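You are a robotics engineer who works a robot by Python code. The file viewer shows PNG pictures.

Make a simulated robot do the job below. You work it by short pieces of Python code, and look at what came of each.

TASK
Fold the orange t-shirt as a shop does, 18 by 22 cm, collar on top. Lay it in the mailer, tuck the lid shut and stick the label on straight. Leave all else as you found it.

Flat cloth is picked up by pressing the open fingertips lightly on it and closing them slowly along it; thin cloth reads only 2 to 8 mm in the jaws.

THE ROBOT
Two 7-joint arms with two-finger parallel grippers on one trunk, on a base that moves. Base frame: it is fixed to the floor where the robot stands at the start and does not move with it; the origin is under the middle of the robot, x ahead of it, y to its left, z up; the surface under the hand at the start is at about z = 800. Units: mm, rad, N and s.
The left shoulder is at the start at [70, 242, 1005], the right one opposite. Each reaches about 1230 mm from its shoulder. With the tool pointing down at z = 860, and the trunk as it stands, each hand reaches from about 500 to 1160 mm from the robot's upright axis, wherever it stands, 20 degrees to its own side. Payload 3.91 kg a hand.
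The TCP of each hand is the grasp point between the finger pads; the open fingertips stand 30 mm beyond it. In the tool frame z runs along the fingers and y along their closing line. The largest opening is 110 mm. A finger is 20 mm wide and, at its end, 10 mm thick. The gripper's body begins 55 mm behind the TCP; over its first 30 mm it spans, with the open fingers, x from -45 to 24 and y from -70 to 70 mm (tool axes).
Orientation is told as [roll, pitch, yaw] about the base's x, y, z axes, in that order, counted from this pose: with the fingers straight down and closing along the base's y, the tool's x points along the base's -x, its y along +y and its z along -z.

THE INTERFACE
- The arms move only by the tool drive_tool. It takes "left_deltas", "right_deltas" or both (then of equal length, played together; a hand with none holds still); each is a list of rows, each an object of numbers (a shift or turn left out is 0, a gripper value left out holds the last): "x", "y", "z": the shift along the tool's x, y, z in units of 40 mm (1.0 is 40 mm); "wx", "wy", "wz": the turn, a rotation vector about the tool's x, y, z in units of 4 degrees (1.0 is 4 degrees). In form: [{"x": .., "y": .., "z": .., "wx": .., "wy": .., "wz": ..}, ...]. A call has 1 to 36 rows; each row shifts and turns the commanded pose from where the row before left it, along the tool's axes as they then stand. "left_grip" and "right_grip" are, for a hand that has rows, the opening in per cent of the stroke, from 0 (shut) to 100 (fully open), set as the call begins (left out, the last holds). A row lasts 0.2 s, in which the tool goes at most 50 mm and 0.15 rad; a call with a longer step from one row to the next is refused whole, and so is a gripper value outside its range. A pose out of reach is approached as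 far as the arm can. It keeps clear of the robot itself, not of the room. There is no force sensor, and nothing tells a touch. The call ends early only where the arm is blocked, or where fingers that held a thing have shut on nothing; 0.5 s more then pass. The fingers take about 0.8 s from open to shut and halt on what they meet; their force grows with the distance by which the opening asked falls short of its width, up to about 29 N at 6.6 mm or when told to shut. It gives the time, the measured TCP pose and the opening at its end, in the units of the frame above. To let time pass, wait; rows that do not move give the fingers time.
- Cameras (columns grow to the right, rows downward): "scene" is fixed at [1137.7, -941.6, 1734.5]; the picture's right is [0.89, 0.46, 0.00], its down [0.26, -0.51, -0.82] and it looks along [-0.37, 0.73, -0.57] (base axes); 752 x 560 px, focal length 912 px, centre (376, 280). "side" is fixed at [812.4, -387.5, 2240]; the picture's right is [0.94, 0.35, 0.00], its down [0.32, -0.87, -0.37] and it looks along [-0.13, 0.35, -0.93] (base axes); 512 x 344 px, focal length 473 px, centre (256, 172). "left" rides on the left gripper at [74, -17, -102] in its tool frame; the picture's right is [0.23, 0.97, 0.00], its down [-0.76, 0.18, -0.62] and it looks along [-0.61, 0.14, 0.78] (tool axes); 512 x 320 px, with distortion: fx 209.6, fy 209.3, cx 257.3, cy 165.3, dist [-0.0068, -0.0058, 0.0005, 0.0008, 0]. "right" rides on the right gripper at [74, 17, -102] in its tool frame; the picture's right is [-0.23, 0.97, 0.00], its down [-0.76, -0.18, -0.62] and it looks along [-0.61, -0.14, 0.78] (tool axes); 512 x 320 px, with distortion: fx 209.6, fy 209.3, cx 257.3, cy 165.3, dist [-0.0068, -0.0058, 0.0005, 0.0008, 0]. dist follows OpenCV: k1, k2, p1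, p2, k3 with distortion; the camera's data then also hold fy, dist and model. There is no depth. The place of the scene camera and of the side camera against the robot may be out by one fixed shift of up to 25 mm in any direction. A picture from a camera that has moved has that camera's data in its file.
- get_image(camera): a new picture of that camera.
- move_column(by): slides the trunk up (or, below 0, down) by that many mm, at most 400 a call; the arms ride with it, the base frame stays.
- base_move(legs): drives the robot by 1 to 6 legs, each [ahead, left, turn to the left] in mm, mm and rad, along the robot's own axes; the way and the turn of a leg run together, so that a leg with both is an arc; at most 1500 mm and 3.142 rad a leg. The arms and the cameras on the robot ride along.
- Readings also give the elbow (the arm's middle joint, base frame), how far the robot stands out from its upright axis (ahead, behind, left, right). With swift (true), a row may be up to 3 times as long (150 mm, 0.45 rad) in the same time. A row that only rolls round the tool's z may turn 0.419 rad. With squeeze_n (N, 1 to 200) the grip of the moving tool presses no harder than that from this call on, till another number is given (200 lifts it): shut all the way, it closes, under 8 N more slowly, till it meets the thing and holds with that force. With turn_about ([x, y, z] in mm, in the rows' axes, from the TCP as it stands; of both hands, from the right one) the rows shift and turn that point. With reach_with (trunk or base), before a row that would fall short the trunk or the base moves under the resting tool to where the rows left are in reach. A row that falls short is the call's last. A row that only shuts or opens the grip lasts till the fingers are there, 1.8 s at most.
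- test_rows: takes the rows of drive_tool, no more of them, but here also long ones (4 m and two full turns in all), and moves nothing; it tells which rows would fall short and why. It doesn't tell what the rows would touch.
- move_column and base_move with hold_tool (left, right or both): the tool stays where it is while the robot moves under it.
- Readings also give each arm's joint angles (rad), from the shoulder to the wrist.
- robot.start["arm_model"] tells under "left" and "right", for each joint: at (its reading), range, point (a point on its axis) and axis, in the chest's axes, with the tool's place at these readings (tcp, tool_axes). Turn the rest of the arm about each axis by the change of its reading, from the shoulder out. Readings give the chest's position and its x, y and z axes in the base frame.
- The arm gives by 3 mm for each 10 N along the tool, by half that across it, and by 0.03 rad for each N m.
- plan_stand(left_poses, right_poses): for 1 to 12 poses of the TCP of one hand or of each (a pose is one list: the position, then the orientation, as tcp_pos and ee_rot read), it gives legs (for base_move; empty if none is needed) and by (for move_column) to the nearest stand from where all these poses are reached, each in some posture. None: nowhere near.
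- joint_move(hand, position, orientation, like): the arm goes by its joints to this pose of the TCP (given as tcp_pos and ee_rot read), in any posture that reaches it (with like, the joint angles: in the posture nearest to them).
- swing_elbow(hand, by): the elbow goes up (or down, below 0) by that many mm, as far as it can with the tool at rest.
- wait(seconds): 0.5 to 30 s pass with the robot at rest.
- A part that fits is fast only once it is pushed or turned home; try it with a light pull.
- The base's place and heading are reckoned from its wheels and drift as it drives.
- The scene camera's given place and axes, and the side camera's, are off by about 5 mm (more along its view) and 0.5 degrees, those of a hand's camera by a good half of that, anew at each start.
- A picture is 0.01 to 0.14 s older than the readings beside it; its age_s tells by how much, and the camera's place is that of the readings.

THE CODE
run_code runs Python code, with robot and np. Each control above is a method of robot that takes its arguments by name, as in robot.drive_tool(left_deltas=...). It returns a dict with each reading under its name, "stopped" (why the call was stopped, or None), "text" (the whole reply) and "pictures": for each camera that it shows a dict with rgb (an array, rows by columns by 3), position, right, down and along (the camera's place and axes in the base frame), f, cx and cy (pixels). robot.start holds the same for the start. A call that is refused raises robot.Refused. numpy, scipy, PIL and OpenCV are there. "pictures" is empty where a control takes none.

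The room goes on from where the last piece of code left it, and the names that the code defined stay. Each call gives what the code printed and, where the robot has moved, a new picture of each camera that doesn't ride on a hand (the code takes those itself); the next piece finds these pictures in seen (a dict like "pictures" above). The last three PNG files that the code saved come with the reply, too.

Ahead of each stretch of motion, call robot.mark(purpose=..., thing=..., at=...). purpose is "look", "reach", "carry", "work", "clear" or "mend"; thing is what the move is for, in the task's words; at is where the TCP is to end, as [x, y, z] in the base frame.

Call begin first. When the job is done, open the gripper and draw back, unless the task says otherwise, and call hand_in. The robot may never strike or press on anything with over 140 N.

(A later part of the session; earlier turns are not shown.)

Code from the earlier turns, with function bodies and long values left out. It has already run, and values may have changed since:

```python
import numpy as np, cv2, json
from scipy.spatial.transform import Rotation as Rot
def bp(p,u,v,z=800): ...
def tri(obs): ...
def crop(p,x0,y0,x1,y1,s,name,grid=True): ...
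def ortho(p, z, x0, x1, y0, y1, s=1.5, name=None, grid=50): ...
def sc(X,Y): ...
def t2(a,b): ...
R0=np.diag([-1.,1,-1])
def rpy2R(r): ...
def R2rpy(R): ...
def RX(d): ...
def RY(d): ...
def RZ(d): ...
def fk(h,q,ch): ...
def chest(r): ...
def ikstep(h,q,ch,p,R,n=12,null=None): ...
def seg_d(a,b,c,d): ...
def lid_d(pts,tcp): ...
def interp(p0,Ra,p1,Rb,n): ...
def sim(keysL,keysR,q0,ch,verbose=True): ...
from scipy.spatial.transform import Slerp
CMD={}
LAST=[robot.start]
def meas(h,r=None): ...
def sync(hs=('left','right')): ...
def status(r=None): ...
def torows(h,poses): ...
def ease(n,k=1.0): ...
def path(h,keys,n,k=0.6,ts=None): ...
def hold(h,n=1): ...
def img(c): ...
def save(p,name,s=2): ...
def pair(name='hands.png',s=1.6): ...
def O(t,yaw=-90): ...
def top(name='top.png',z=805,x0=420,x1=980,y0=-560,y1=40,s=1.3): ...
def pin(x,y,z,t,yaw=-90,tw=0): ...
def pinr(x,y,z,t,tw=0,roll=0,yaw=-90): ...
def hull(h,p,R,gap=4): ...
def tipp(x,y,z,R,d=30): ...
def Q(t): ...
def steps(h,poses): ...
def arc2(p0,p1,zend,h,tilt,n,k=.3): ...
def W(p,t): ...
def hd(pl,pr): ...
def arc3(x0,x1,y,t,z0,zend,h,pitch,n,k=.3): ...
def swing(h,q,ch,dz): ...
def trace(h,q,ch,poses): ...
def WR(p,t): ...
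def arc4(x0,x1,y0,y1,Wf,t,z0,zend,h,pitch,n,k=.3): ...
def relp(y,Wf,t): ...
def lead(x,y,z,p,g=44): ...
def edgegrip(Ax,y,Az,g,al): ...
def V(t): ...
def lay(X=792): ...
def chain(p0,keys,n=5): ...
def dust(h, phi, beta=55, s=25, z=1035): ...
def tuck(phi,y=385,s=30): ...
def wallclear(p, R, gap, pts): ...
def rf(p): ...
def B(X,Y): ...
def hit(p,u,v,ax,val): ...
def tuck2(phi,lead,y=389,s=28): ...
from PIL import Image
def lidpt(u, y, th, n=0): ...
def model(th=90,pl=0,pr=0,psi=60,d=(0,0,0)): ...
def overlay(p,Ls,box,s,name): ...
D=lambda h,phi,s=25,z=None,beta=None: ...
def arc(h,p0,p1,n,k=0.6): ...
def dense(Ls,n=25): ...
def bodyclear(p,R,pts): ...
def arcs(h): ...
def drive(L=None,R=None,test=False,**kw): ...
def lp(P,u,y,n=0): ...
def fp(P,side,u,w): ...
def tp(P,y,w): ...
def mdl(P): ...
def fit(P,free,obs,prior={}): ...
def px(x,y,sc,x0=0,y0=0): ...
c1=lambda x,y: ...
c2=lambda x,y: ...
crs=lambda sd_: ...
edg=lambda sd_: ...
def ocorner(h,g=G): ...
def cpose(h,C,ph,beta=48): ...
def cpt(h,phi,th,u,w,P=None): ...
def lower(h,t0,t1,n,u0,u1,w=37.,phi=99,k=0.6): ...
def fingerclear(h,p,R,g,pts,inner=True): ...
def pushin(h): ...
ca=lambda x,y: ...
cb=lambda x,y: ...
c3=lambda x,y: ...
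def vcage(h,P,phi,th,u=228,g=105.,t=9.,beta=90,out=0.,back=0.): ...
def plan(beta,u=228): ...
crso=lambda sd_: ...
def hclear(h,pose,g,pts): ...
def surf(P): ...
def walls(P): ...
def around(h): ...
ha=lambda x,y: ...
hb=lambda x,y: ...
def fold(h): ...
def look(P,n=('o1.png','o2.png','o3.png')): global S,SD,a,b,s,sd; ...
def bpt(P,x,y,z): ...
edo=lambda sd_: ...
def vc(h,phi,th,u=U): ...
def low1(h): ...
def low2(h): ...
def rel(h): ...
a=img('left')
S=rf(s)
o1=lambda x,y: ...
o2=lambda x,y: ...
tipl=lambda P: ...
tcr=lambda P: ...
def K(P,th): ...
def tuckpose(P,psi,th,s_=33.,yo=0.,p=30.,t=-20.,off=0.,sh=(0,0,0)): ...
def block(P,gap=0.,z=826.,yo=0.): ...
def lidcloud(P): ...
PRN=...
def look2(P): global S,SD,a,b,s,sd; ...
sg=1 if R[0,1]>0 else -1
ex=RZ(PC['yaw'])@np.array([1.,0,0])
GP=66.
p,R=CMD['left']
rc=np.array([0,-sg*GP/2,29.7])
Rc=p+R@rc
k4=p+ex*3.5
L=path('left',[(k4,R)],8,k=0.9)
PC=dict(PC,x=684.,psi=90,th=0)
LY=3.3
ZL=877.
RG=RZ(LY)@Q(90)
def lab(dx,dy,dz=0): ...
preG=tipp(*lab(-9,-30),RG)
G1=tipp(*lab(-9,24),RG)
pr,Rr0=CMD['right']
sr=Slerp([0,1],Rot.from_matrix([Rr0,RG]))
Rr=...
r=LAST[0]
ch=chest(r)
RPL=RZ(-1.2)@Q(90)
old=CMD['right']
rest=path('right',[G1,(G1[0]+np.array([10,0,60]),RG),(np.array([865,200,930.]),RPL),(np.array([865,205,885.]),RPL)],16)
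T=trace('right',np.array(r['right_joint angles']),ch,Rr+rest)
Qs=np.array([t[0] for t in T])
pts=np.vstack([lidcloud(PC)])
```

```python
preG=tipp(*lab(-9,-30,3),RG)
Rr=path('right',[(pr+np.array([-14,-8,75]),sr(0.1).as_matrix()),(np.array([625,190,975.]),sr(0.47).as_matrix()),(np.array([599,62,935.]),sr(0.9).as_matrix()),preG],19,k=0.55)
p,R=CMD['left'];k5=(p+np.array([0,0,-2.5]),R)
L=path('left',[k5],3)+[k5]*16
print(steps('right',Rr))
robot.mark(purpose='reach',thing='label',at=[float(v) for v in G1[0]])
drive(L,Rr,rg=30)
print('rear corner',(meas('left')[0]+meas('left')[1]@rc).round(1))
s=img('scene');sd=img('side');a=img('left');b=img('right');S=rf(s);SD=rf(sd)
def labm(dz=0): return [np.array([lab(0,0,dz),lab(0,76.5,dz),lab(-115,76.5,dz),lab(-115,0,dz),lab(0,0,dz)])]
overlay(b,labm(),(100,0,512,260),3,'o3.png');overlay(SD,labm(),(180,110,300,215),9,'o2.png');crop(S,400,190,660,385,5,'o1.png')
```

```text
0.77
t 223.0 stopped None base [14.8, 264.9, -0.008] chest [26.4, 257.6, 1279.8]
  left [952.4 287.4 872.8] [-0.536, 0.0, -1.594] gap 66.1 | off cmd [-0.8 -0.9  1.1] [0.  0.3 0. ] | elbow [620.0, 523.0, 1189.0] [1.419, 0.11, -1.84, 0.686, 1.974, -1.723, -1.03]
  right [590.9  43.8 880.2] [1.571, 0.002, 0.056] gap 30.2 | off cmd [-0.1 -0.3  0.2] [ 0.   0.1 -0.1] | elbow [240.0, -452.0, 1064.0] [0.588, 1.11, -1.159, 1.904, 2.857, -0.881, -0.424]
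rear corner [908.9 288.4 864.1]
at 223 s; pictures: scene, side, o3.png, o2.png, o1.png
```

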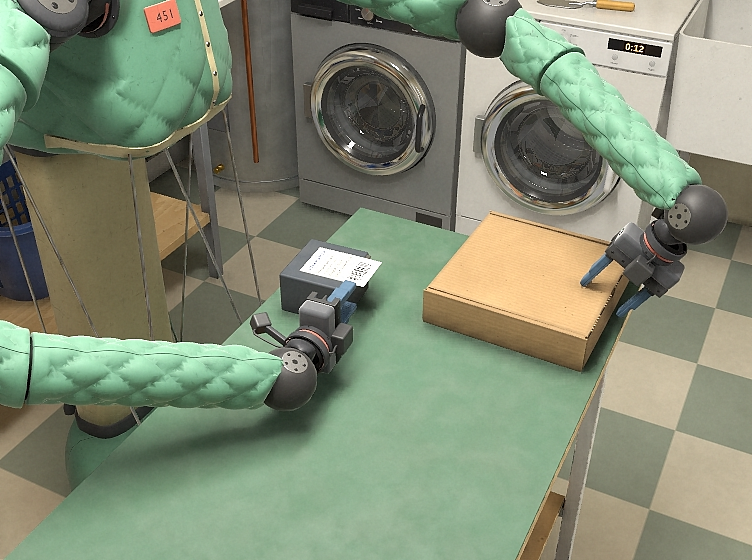

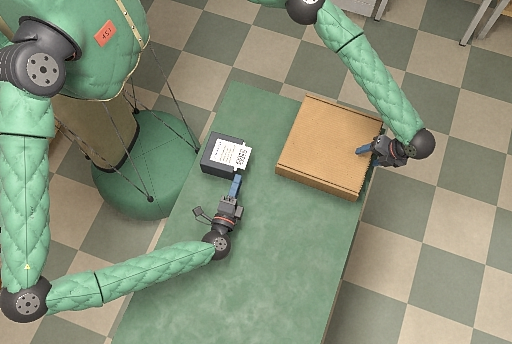

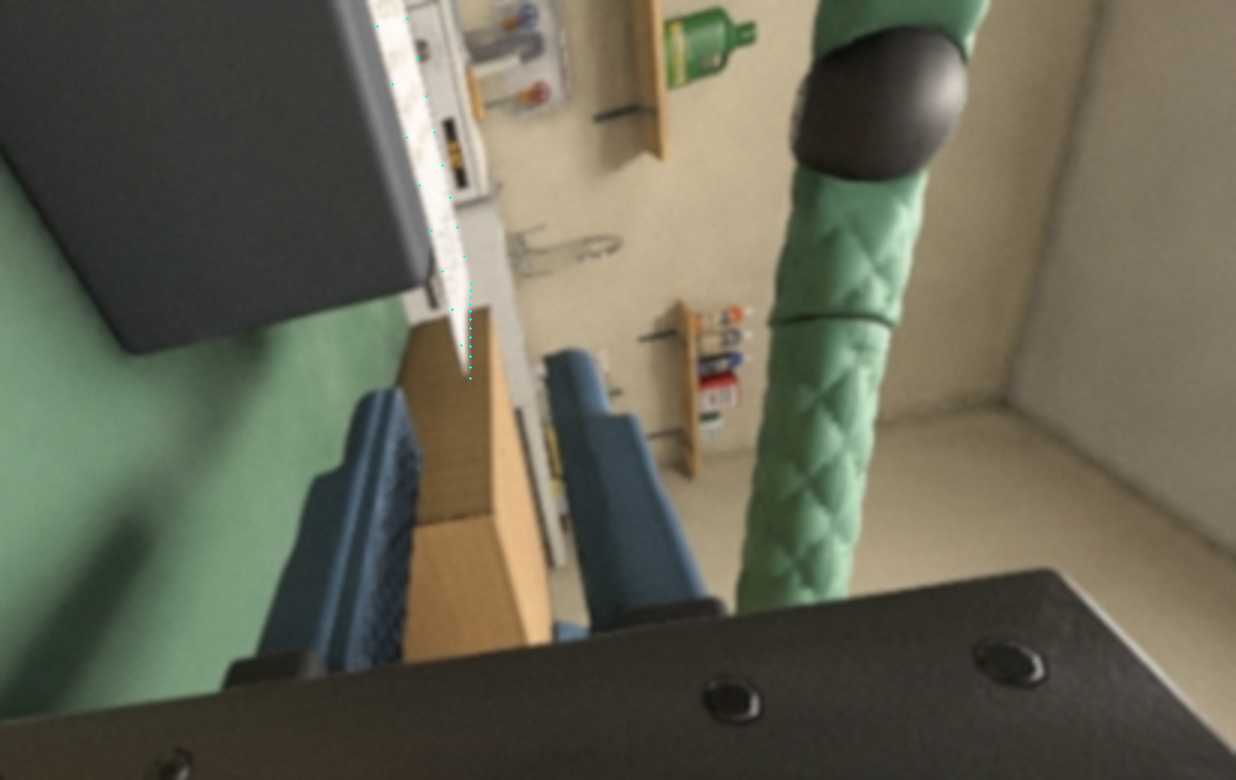

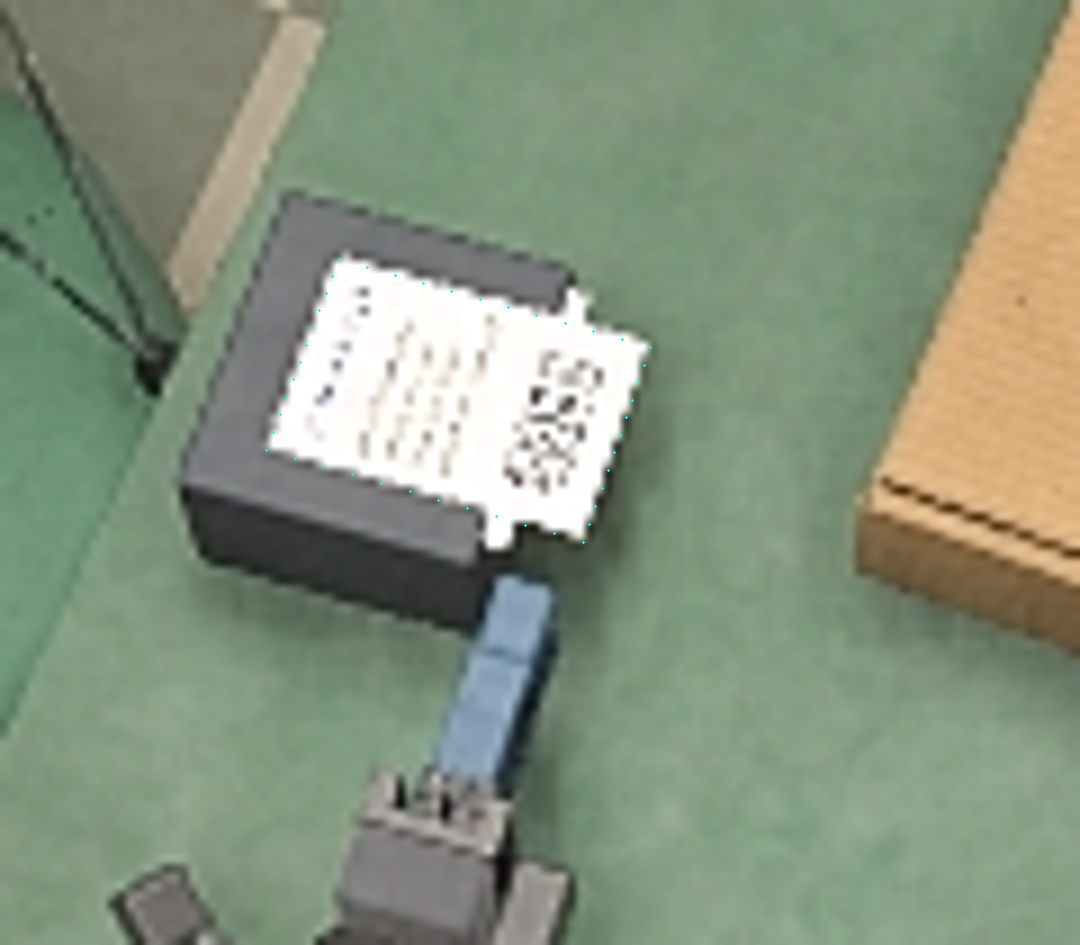

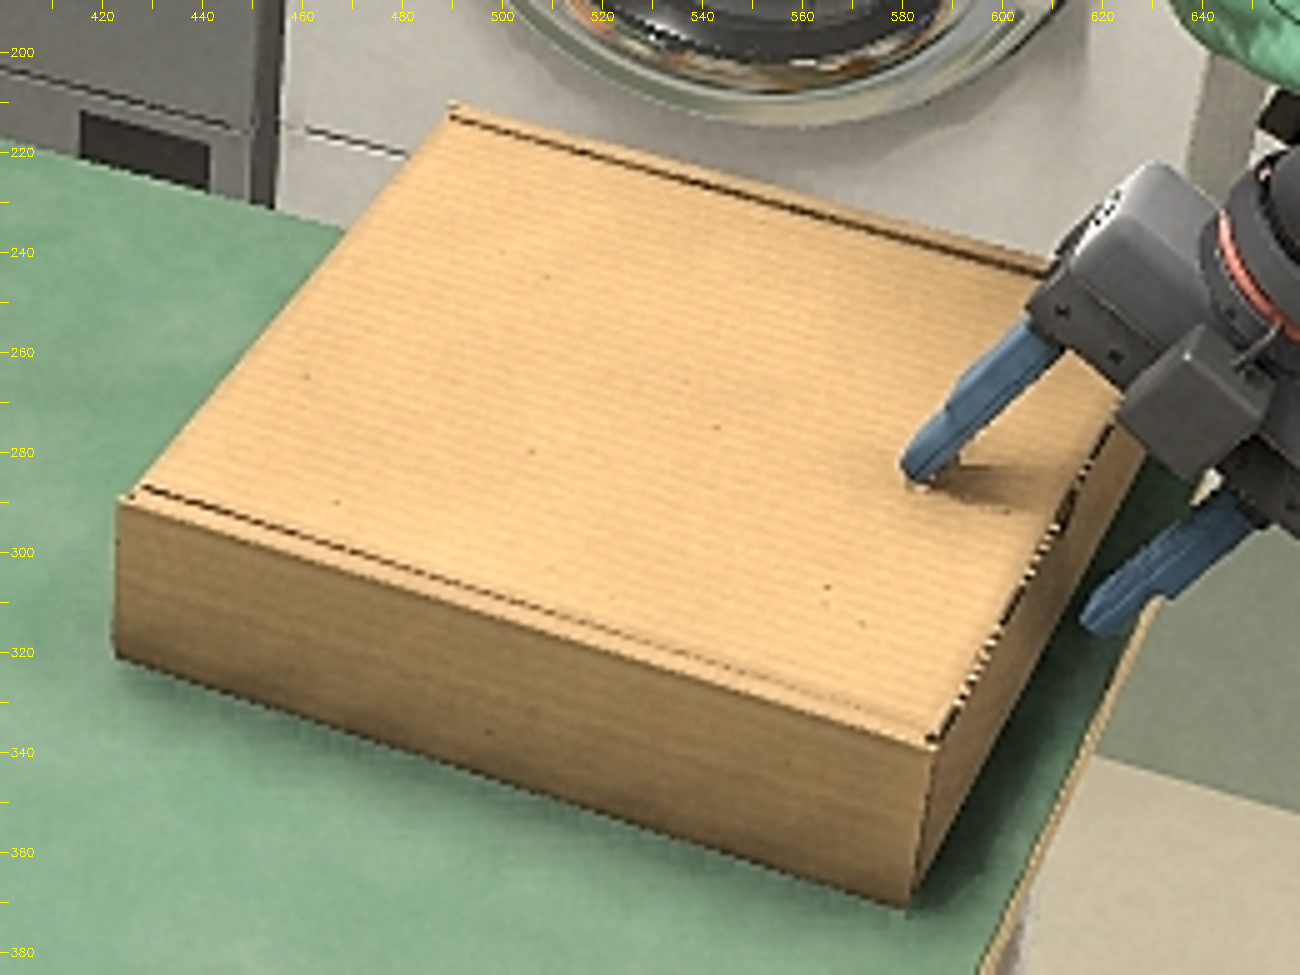

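```python
ZL=876.4
G1=tipp(*lab(-9,24),RG)
Rr=path('right',[tipp(*lab(-9,-12,0.5),RG),G1],8,k=0.7)
RLP=RZ(-1.2)@RX(-12)@R0
p,R=CMD['left'];sl=Slerp([0,1],Rot.from_matrix([R,RLP]))
WAIT=tipp(790,300,960,RLP)
Lall=path('left',[(p+np.array([4,0,45]),sl(0.05).as_matrix()),(np.array([915,300,975.]),sl(0.35).as_matrix()),WAIT],17,k=0.5)
print(steps('left',Lall),[min(hclear('left',l,66,lidcloud(dict(PC,th=-0.7)))) for l in Lall[:8]])
L=path('left',[(p+np.array([4,0,45]),sl(0.05).as_matrix()),(np.array([925,298,965.]),sl(0.28).as_matrix())],8,k=0.5)
print(steps('left',L))
drive(L,Rr)
b0=img('right');overlay(b0,labm(),(100,0,512,260),3,'o3.png')
s=img('scene');S=rf(s);crop(S,400,190,660,385,5,'o1.png')
sd=img('side');SD=rf(sd);overlay(SD,labm(),(180,110,300,215),9,'o2.png')
```

```text
0.82 [np.float64(18.0), np.float64(16.2), np.float64(24.7), np.float64(35.6), np.float64(47.3), np.float64(57.8), np.float64(65.2), np.float64(70.1)]
0.53
t 225.7 stopped None base [14.8, 264.9, -0.008] chest [26.4, 259.1, 1279.7]
  left [923.5 299.4 965.9] [-0.449, 0.054, -1.159] gap 65.8 | off cmd [-1.5  1.4  0.9] [-0.   0.1 -0.2] | elbow [612.0, 633.0, 1259.1] [1.548, 0.316, -1.82, 1.072, 2.061, -1.562, -0.44]
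  right [588.3  98.4 876.4] [1.571, 0.002, 0.056] gap 30.2 | off cmd [0.4 0.4 0. ] [ 0.   0.1 -0.1] | elbow [228.0, -417.0, 994.0] [0.415, 0.988, -0.939, 1.93, 2.635, -0.843, -0.243]
at 226 s; pictures: scene, side, o3.png, o1.png, o2.png
```

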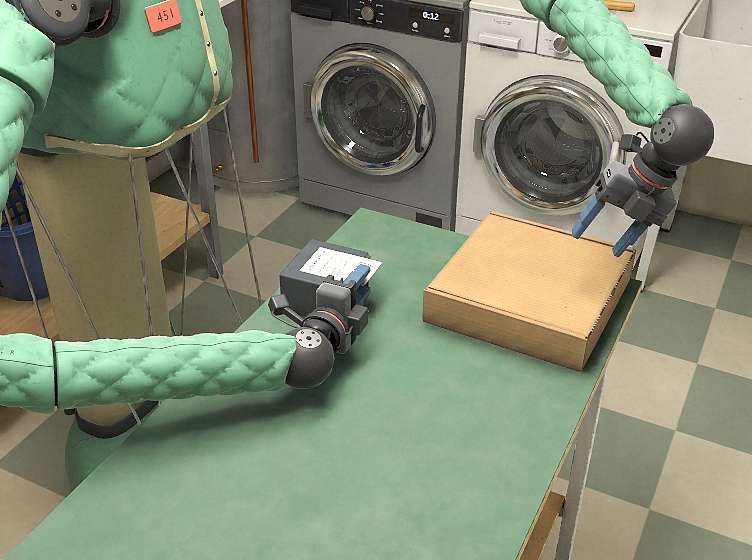

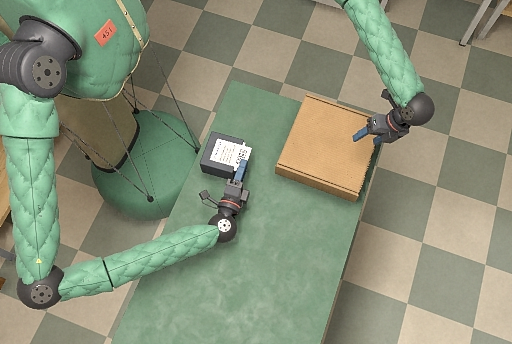

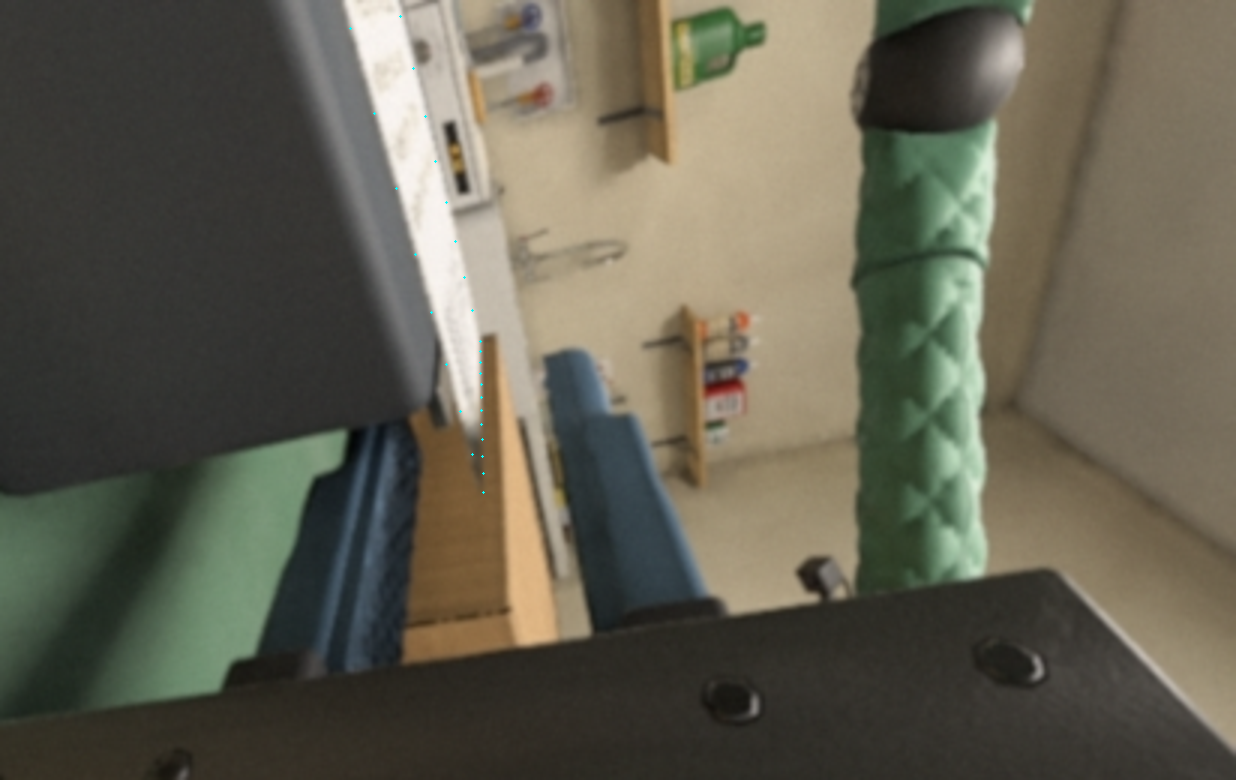

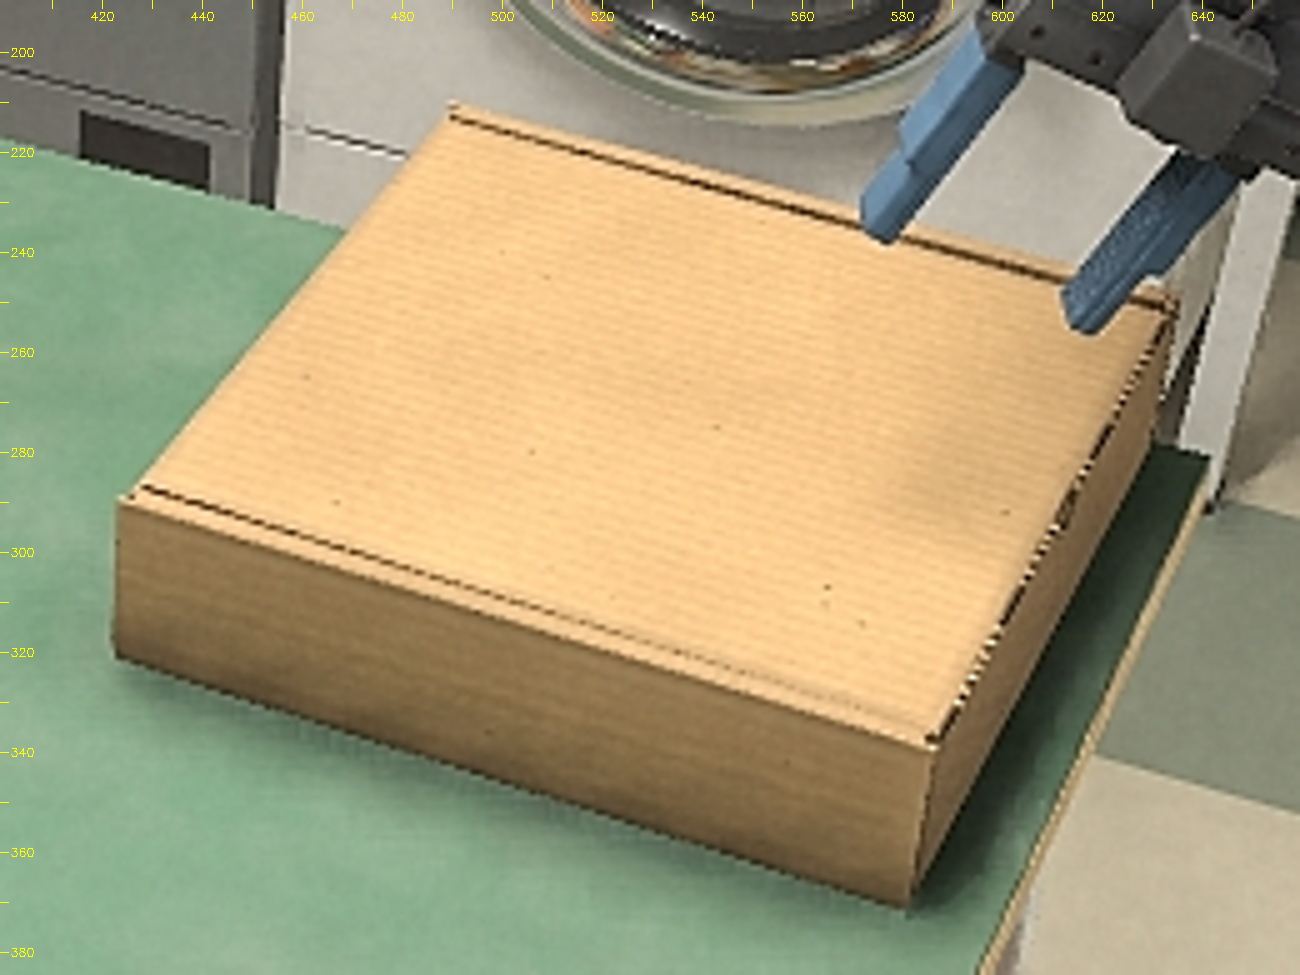

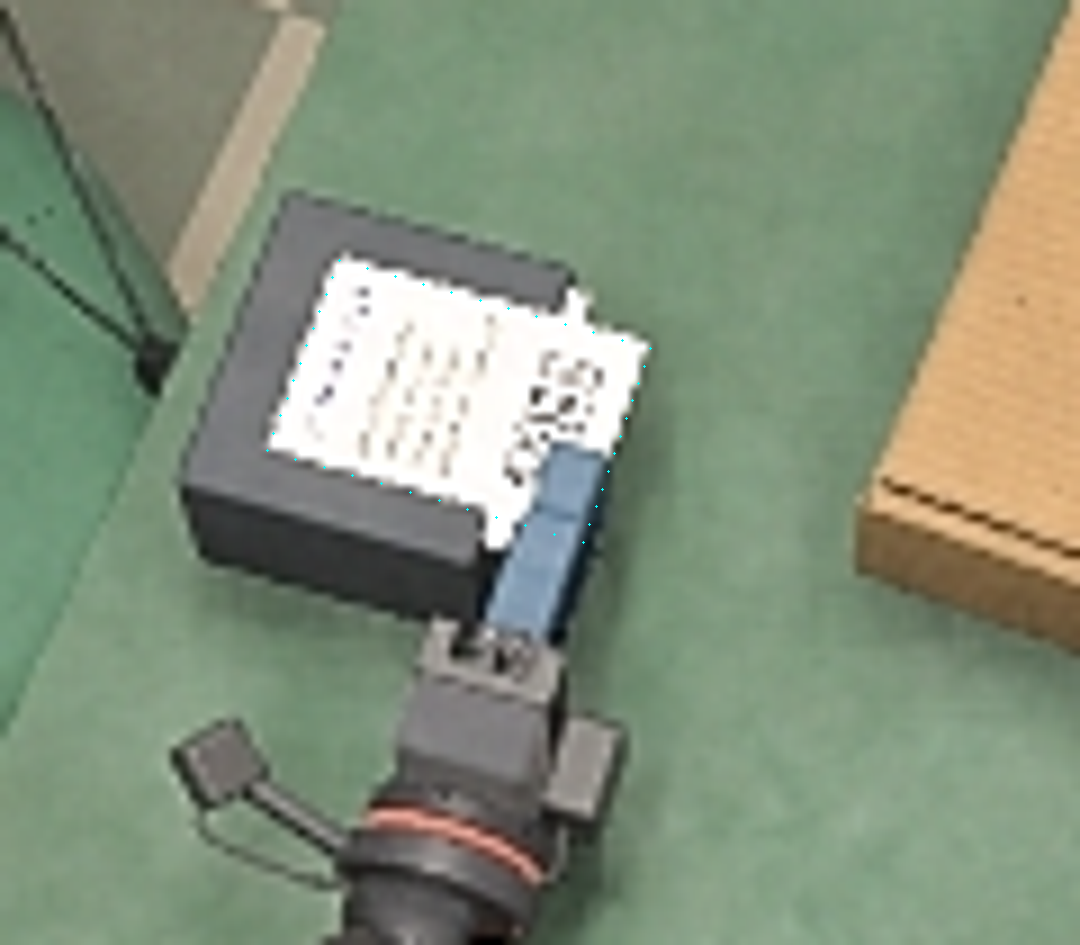

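```python
Lall=path('left',[WAIT],13,k=0.5);print(steps('left',Lall))
piv=lab(-115,0)
def peel(ang,dz):
    Rm=RZ(LY)@RY(-ang)@RZ(-LY);return (piv+Rm@(G1[0]-piv)+np.array([0,0,dz]),Rm@RG)
Rr=hold('right',6)+[peel(12*min(1,e*1.25),10*e**2) for e in ease(7,0.6)]
print(steps('right',Rr),Rr[-1][0])
robot.mark(purpose='work',thing='label',at=[float(v) for v in Rr[-1][0]])
drive(Lall,Rr,lg=36,rg=0)
s=img('scene');sd=img('side');a=img('left');b=img('right');S=rf(s);SD=rf(sd)
LABT=(labm()[0]-G1[0])@RG     # label corners in the tool frame
def labnow(): 
    p,R=meas('right');return [LABT@R.T+p]
overlay(b,labnow(),(100,0,512,260),3,'o3.png');overlay(SD,labnow(),(180,110,300,215),9,'o2.png');overlay(S,labnow(),(265,215,405,345),8,'o1.png')
```

```text
0.74
0.32 [585.54779443  97.85853418 908.43863923]
t 228.8 stopped None base [14.8, 264.9, -0.008] chest [24.8, 260.1, 1280.6]
  left [788.5 307.8 990.3] [-0.211, 0.0, -0.017] gap 35.8 | off cmd [-1.6  1.6  1. ] [-0.1  0.   0.2] | elbow [556.0, 763.0, 1357.0] [1.765, 0.569, -2.018, 1.77, 1.768, -1.012, 1.094]
  right [586.1  97.7 908. ] [1.573, -0.209, 0.056] gap 0.0 | off cmd [ 0.6 -0.2 -0.4] [ 0.1  0.  -0.1] | elbow [206.0, -407.0, 971.0] [0.309, 0.951, -0.754, 1.974, 2.513, -0.881, -0.304]
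at 229 s; pictures: scene, side, o3.png, o2.png, o1.png
```

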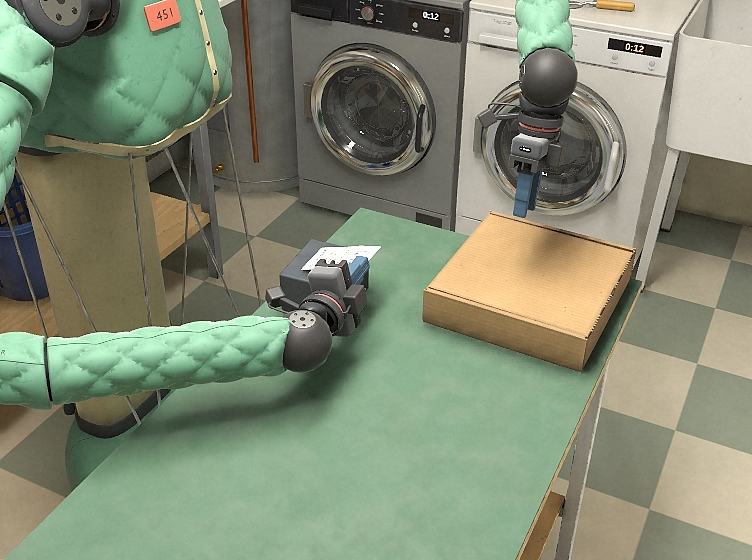

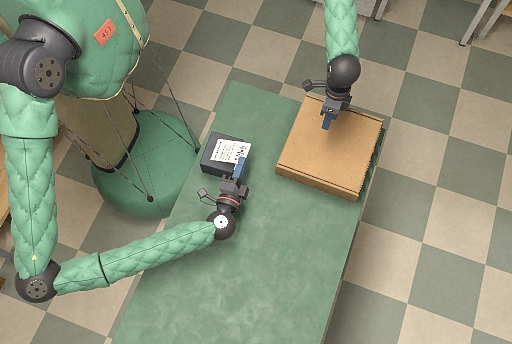

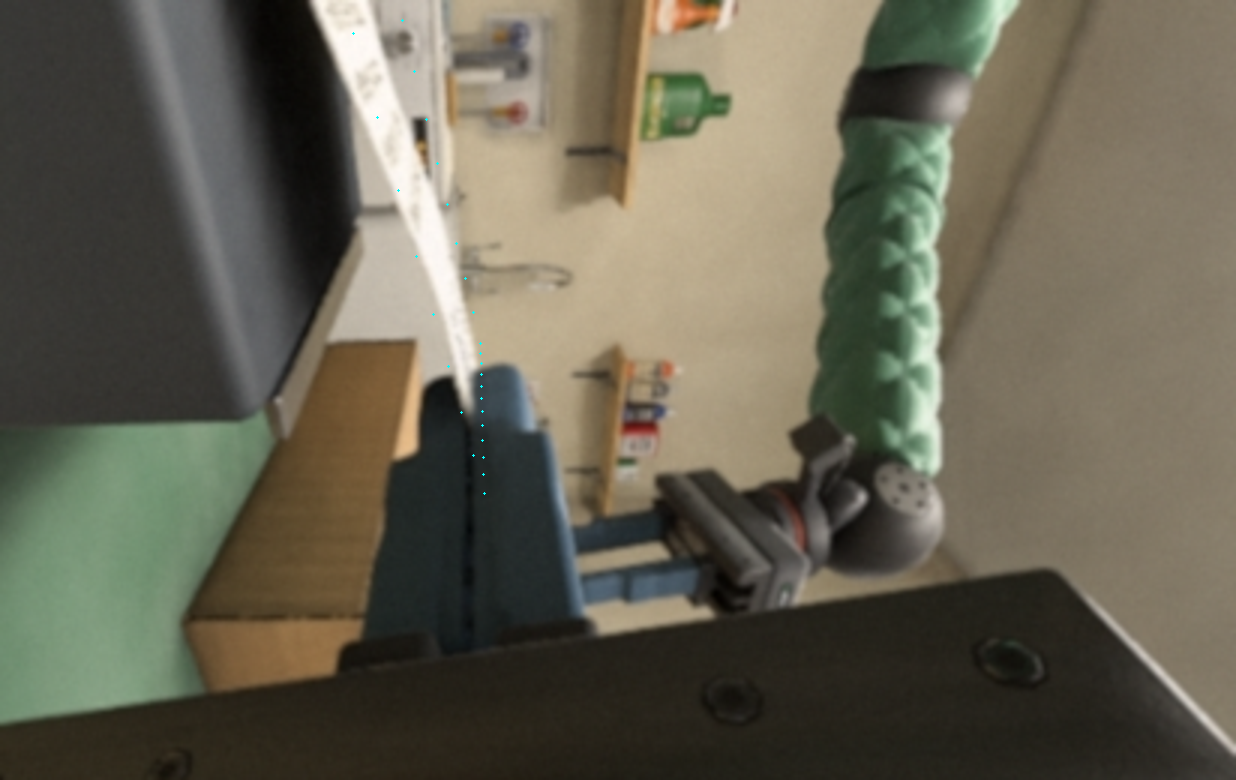

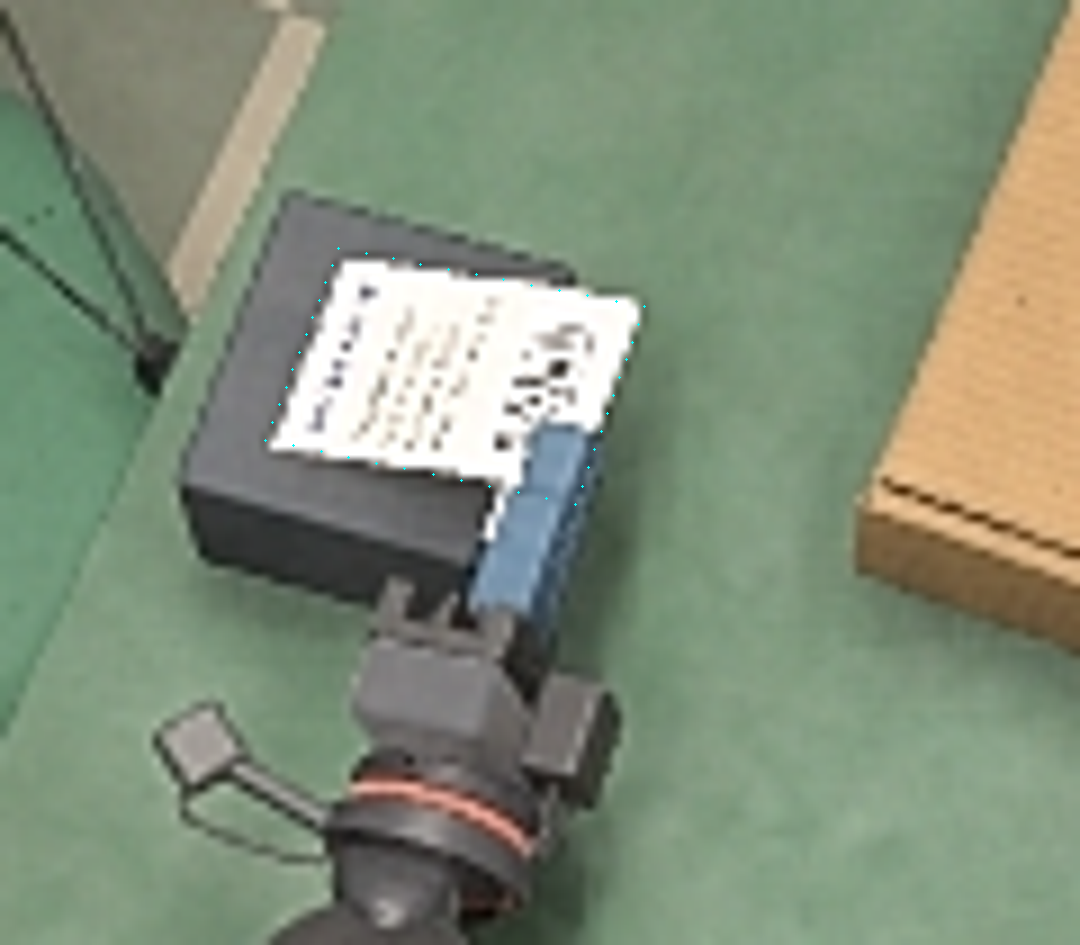

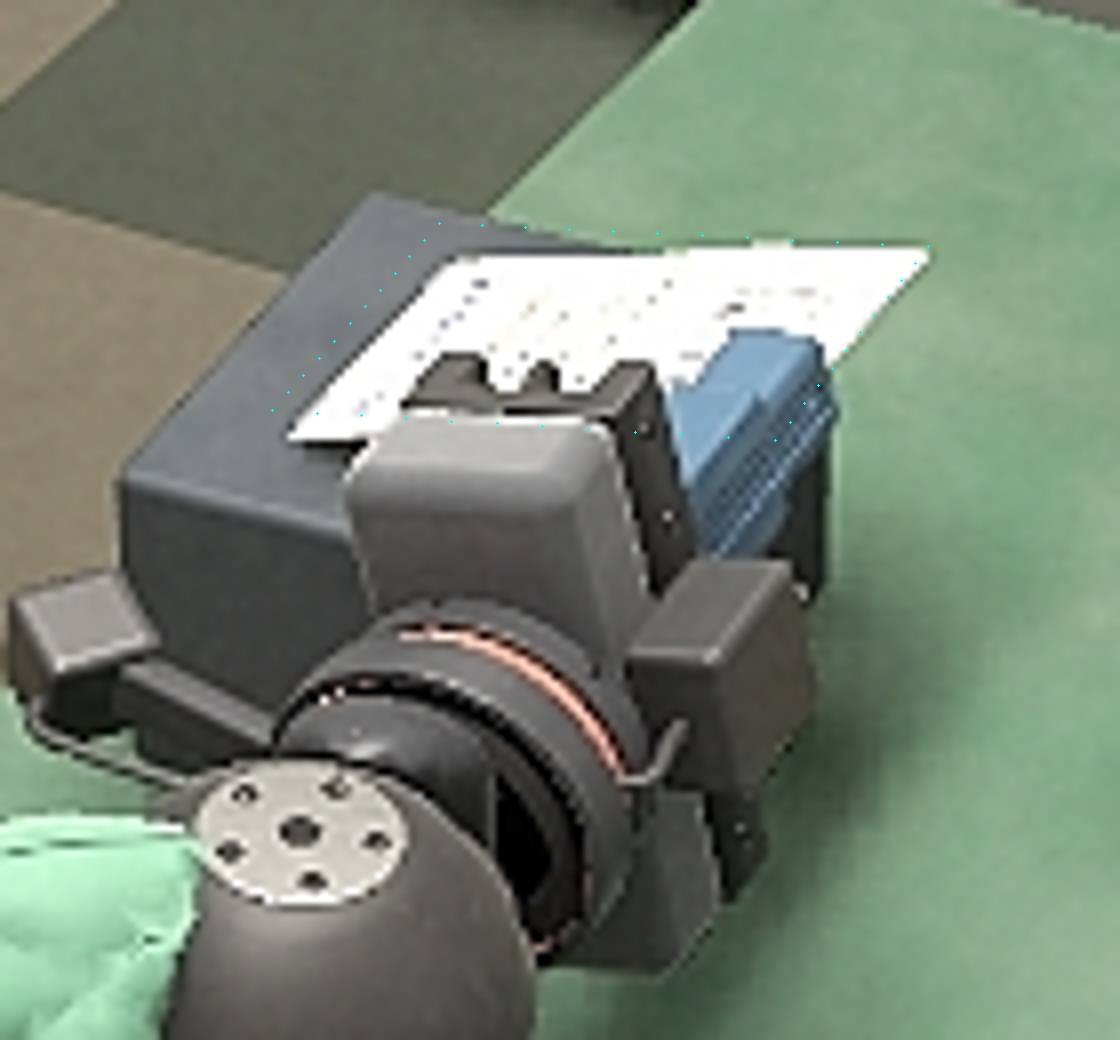

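```python
c1=lambda x,y:px(x,y,5,400,190)
obs=[(S,c1(115,657),lambda P:bpt(P,0,-P['bw'],801)),(S,c1(908,910),lambda P:bpt(P,P['bl'],-P['bw'],801)),(S,c1(932,750),lambda P:bpt(P,P['bl'],-P['bw'],P['zt'])),(S,c1(117,498),lambda P:bpt(P,0,-P['bw'],P['zt'])),(S,c1(453,102),lambda P:bpt(P,0,P['bw'],P['zt'])),(S,c1(1180,298),lambda P:bpt(P,P['bl'],P['bw'],P['zt']))]
P8=fit(dict(PC,th=-0.6),['x','y','yaw'],obs)
PC=dict(PC,x=684.,y=296.,yaw=-1.3,th=-0.6)
def place(z,tilt,dx=0.,dy=0.):
    R=RZ(PC['yaw'])@RY(-tilt)@Q(90);p=bpt(PC,183.5+dx,-92+dy,z);return (p,R)
HOV=place(930,8,dx=-7)
pr,Rr0=CMD['right'];sr=Slerp([0,1],Rot.from_matrix([Rr0,HOV[1]]))
Rr=path('right',[(pr+np.array([22,4,30]),sr(0.3).as_matrix()),(np.array([730,150,944.]),sr(0.8).as_matrix()),HOV],14,k=0.7)
print(steps('right',Rr),[min(hclear('right',p_,0,lidcloud(PC))) for p_ in Rr],[round(hd(CMD['left'],p_)) for p_ in Rr])
drive(None,Rr+[place(889,14)],test=False) if False else None
robot.mark(purpose='carry',thing='label',at=[float(v) for v in place(889,14)[0]])
drive(None,Rr)
def look3():
    global s,sd,a,b,S,SD
    s=img('scene');sd=img('side');a=img('left');b=img('right');S=rf(s);SD=rf(sd)
    M=labnow()+mdl(PC)[:1]
    Image.fromarray(np.vstack([overlay(a,M,(0,0,512,260),2.5,None),overlay(b,M,(0,0,512,260),2.5,None)])).save('o3.png')
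    overlay(SD,M,(265,85,395,215),8,'o2.png');overlay(S,M,(410,180,650,385),5,'o1.png')
look3()
```

```text
{'x': 682.8, 'y': 297.7, 'yaw': -1.4} res [-0.5  0.  -0.6  0.6  0.4 -0.4  0.5 -0.2 -0.4  0.3  0.5 -0.4]
0.64 [np.float64(95.2), np.float64(95.4), np.float64(89.1), np.float64(78.1), np.float64(69.6), np.float64(62.8), np.float64(60.7), np.float64(55.0), np.float64(44.0), np.float64(34.0), np.float64(24.0), np.float64(16.0), np.float64(10.0), np.float64(6.0)] [234, 223, 210, 192, 167, 139, 112, 91, 76, 66, 57, 54, 57, 61]
t 232.4 stopped None base [14.8, 264.9, -0.008] chest [27.6, 261.6, 1279.9]
  left [788.7 308.4 990.5] [-0.213, 0.0, -0.019] gap 35.8 | off cmd [-1.4  2.2  1.2] [-0.2  0.   0.1] | elbow [556.0, 764.0, 1358.0] [1.768, 0.571, -2.016, 1.777, 1.766, -1.012, 1.098]
  right [858.9 200.5 930.4] [1.576, -0.14, -0.024] gap 0.0 | off cmd [0.5 0.5 0.4] [ 0.3 -0.  -0. ] | elbow [415.0, -246.0, 944.9] [0.735, 0.559, -0.876, 1.426, 2.424, -0.951, -0.108]
at 232 s; pictures: scene, side, o3.png, o2.png, o1.png
```

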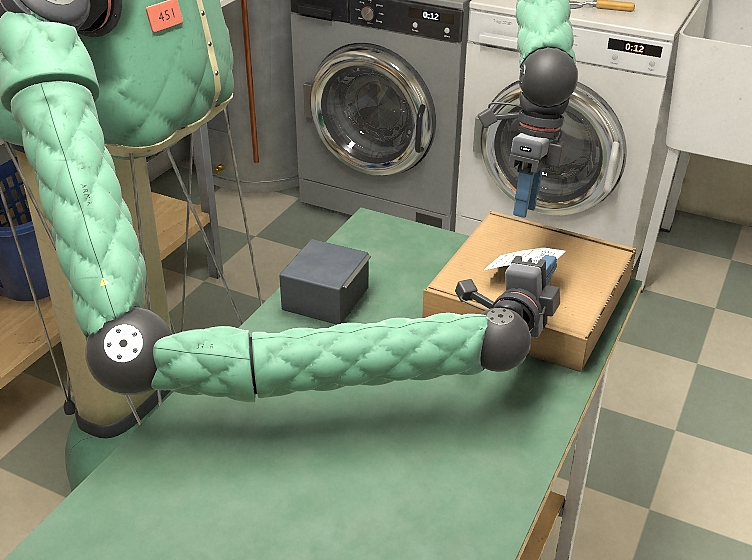

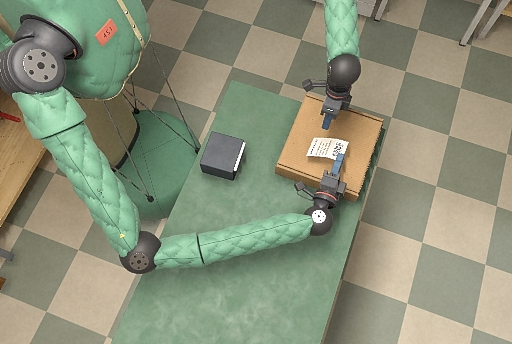

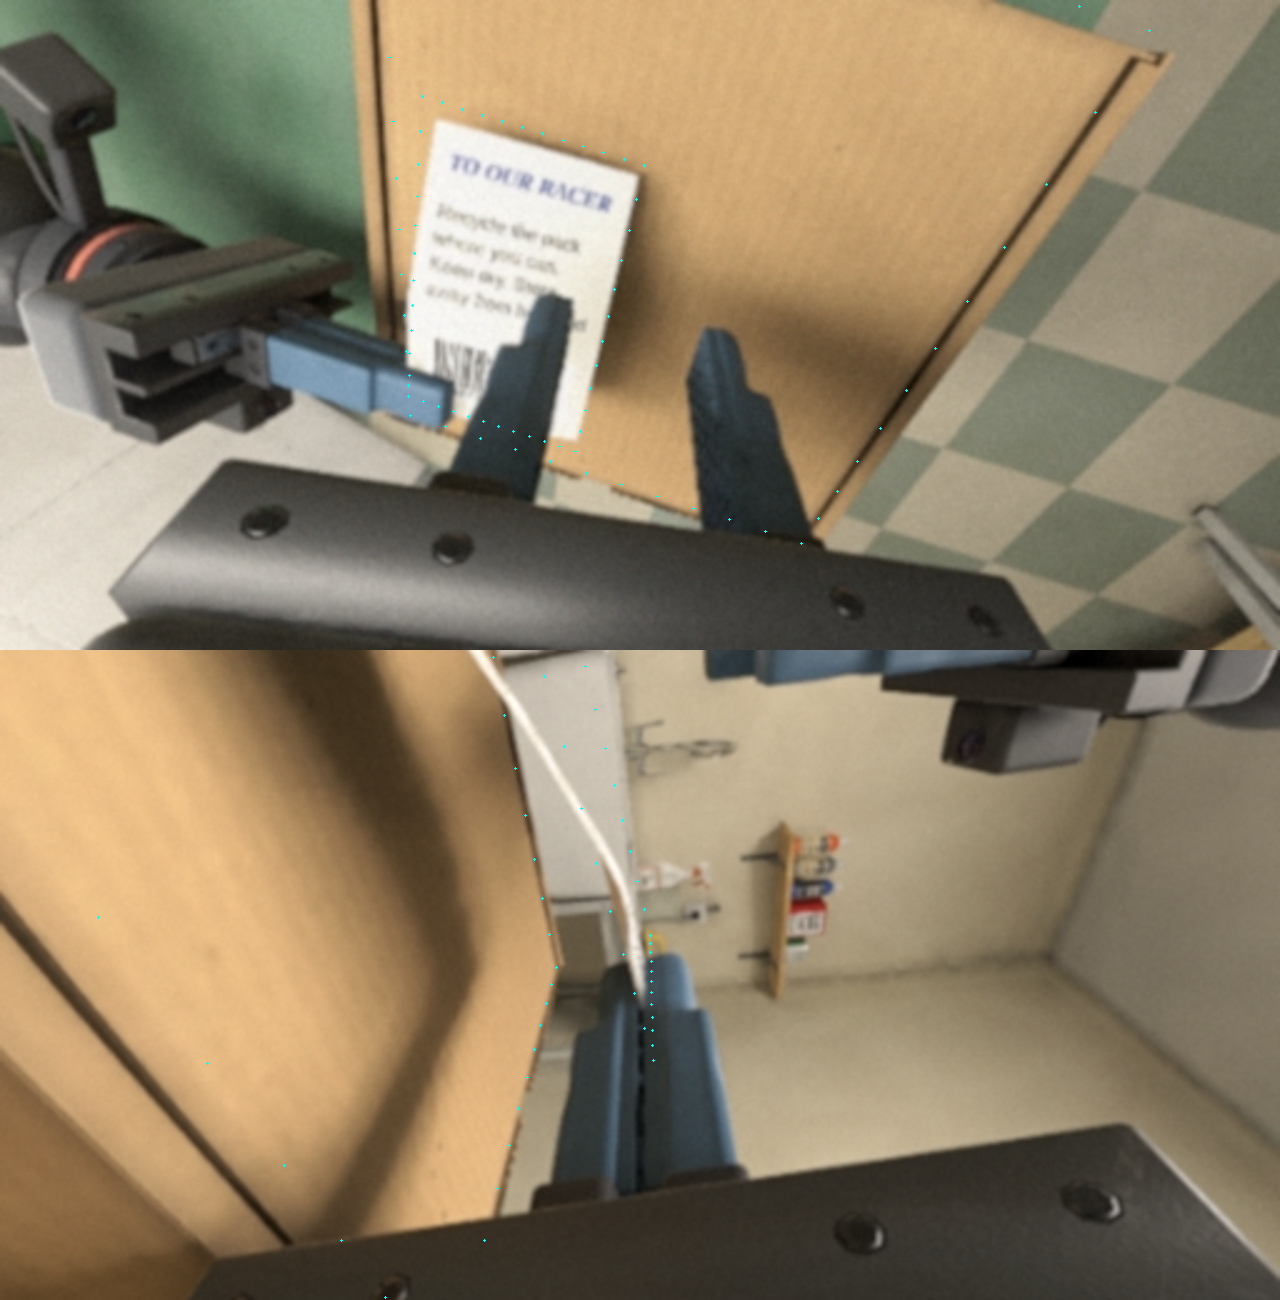

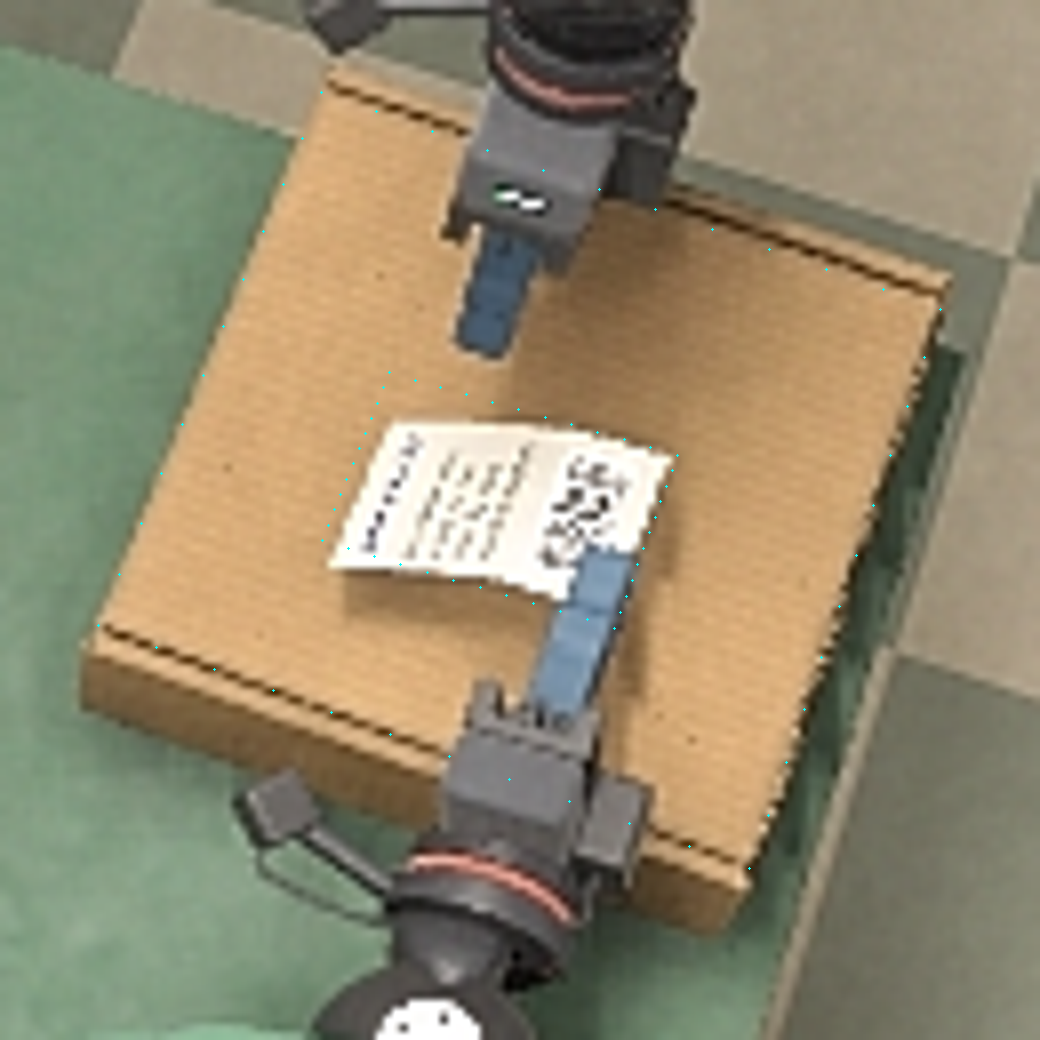

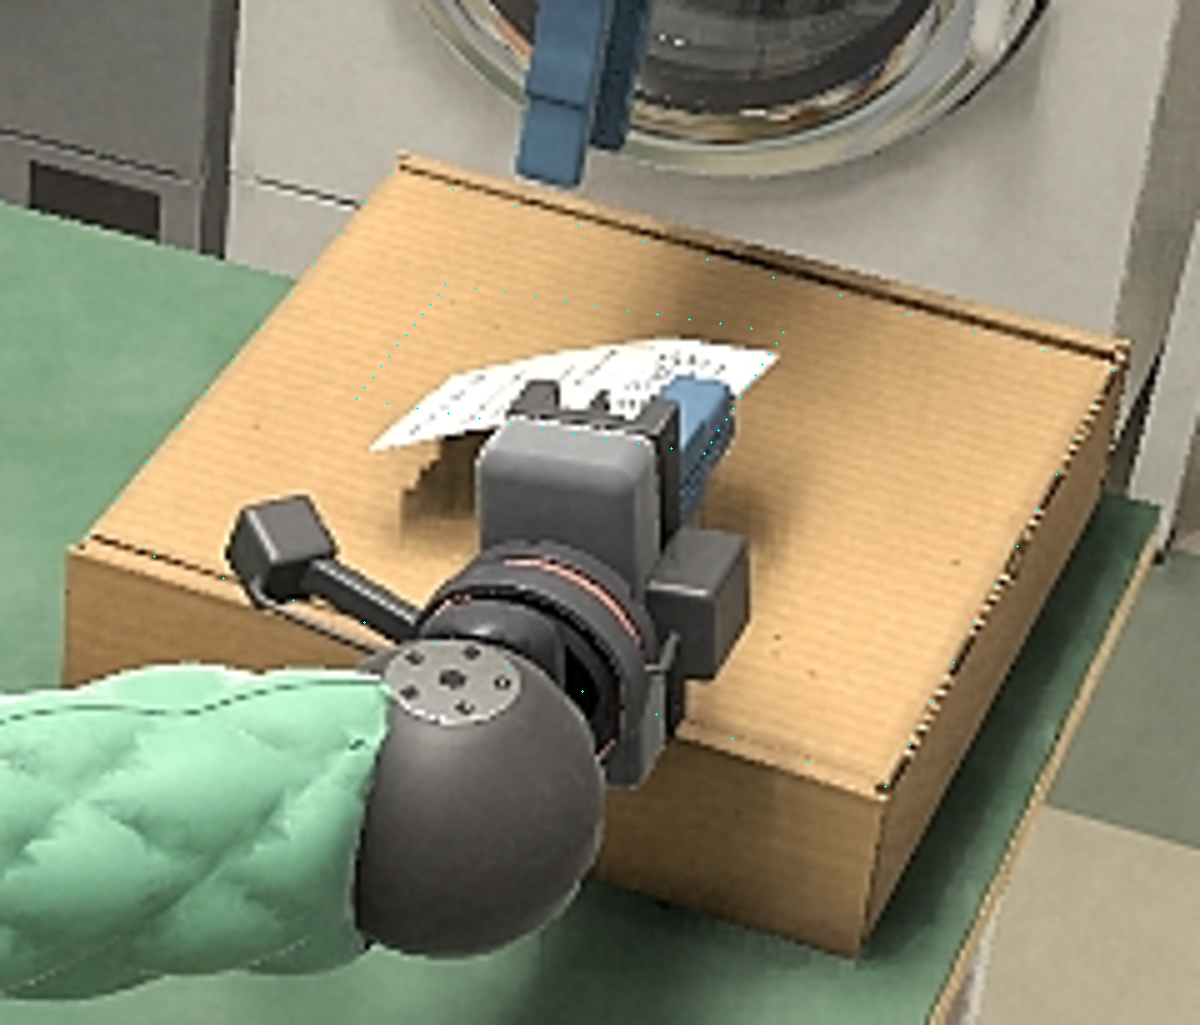

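```python
o1=lambda x,y:px(x,y,5,410,180);o2=lambda x,y:px(x,y,8,265,85)
def T3(*v):
    t=tri([(p,*uv) for p,uv in v]);return np.array(t[0] if isinstance(t,tuple) else t)
RRc=T3((a,ha(437,120)),(SD,o2(330,567)),(S,o1(371,449)))
RLc=T3((a,ha(639,175)),(SD,o2(394,421)))
FLc=T3((a,ha(577,440)),(SD,o2(673,456)),(S,o1(778,354)))
FRc=labnow()[0][0]
def tob(p): return RZ(-PC['yaw'])@(p-np.array([PC['x'],PC['y'],0]))
for n,p in(('RR',RRc),('RL',RLc),('FL',FLc),('FR',FRc)): print(n,tob(p).round(1))
ang=lambda u,v:round(float(np.degrees(np.arctan2(*(tob(v)-tob(u))[1::-1]))),1)
print('long edges',ang(RRc,FRc),ang(RLc,FLc),'short',ang(RRc,RLc)-90,ang(FRc,FLc)-90)
# box edges in the left camera, same picture
e1=[bp(a,*ha(*q),866) for q in((371,5),(396,330))];e2=[bp(a,*ha(*q),866) for q in((1133,62),(815,522))]
print('lid gaps',[tob(np.array(q)).round(1) for q in e1+e2],ang(np.array(e1[0]),np.array(e1[1])),ang(np.array(e2[0]),np.array(e2[1])))
crop(a,150,30,290,190,7,'c1.png')
```

```text
RR [ 79.7 -88.3 900.9]
RL [ 80.6 -14.6 890.7]
FL [185.3  -9.1 925.4]
FR [185.9 -85.5 931.7]
long edges 1.5 3.0 short -0.5999999999999943 0.5
lid gaps [array([  56.7, -135.2,  866. ]), array([ 203.5, -132.7,  866. ]), array([  8.8, 130.3, 866. ]), array([243.1, 127.4, 866. ])] 1.0 -0.7
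at 232 s; pictures: c1.png
```

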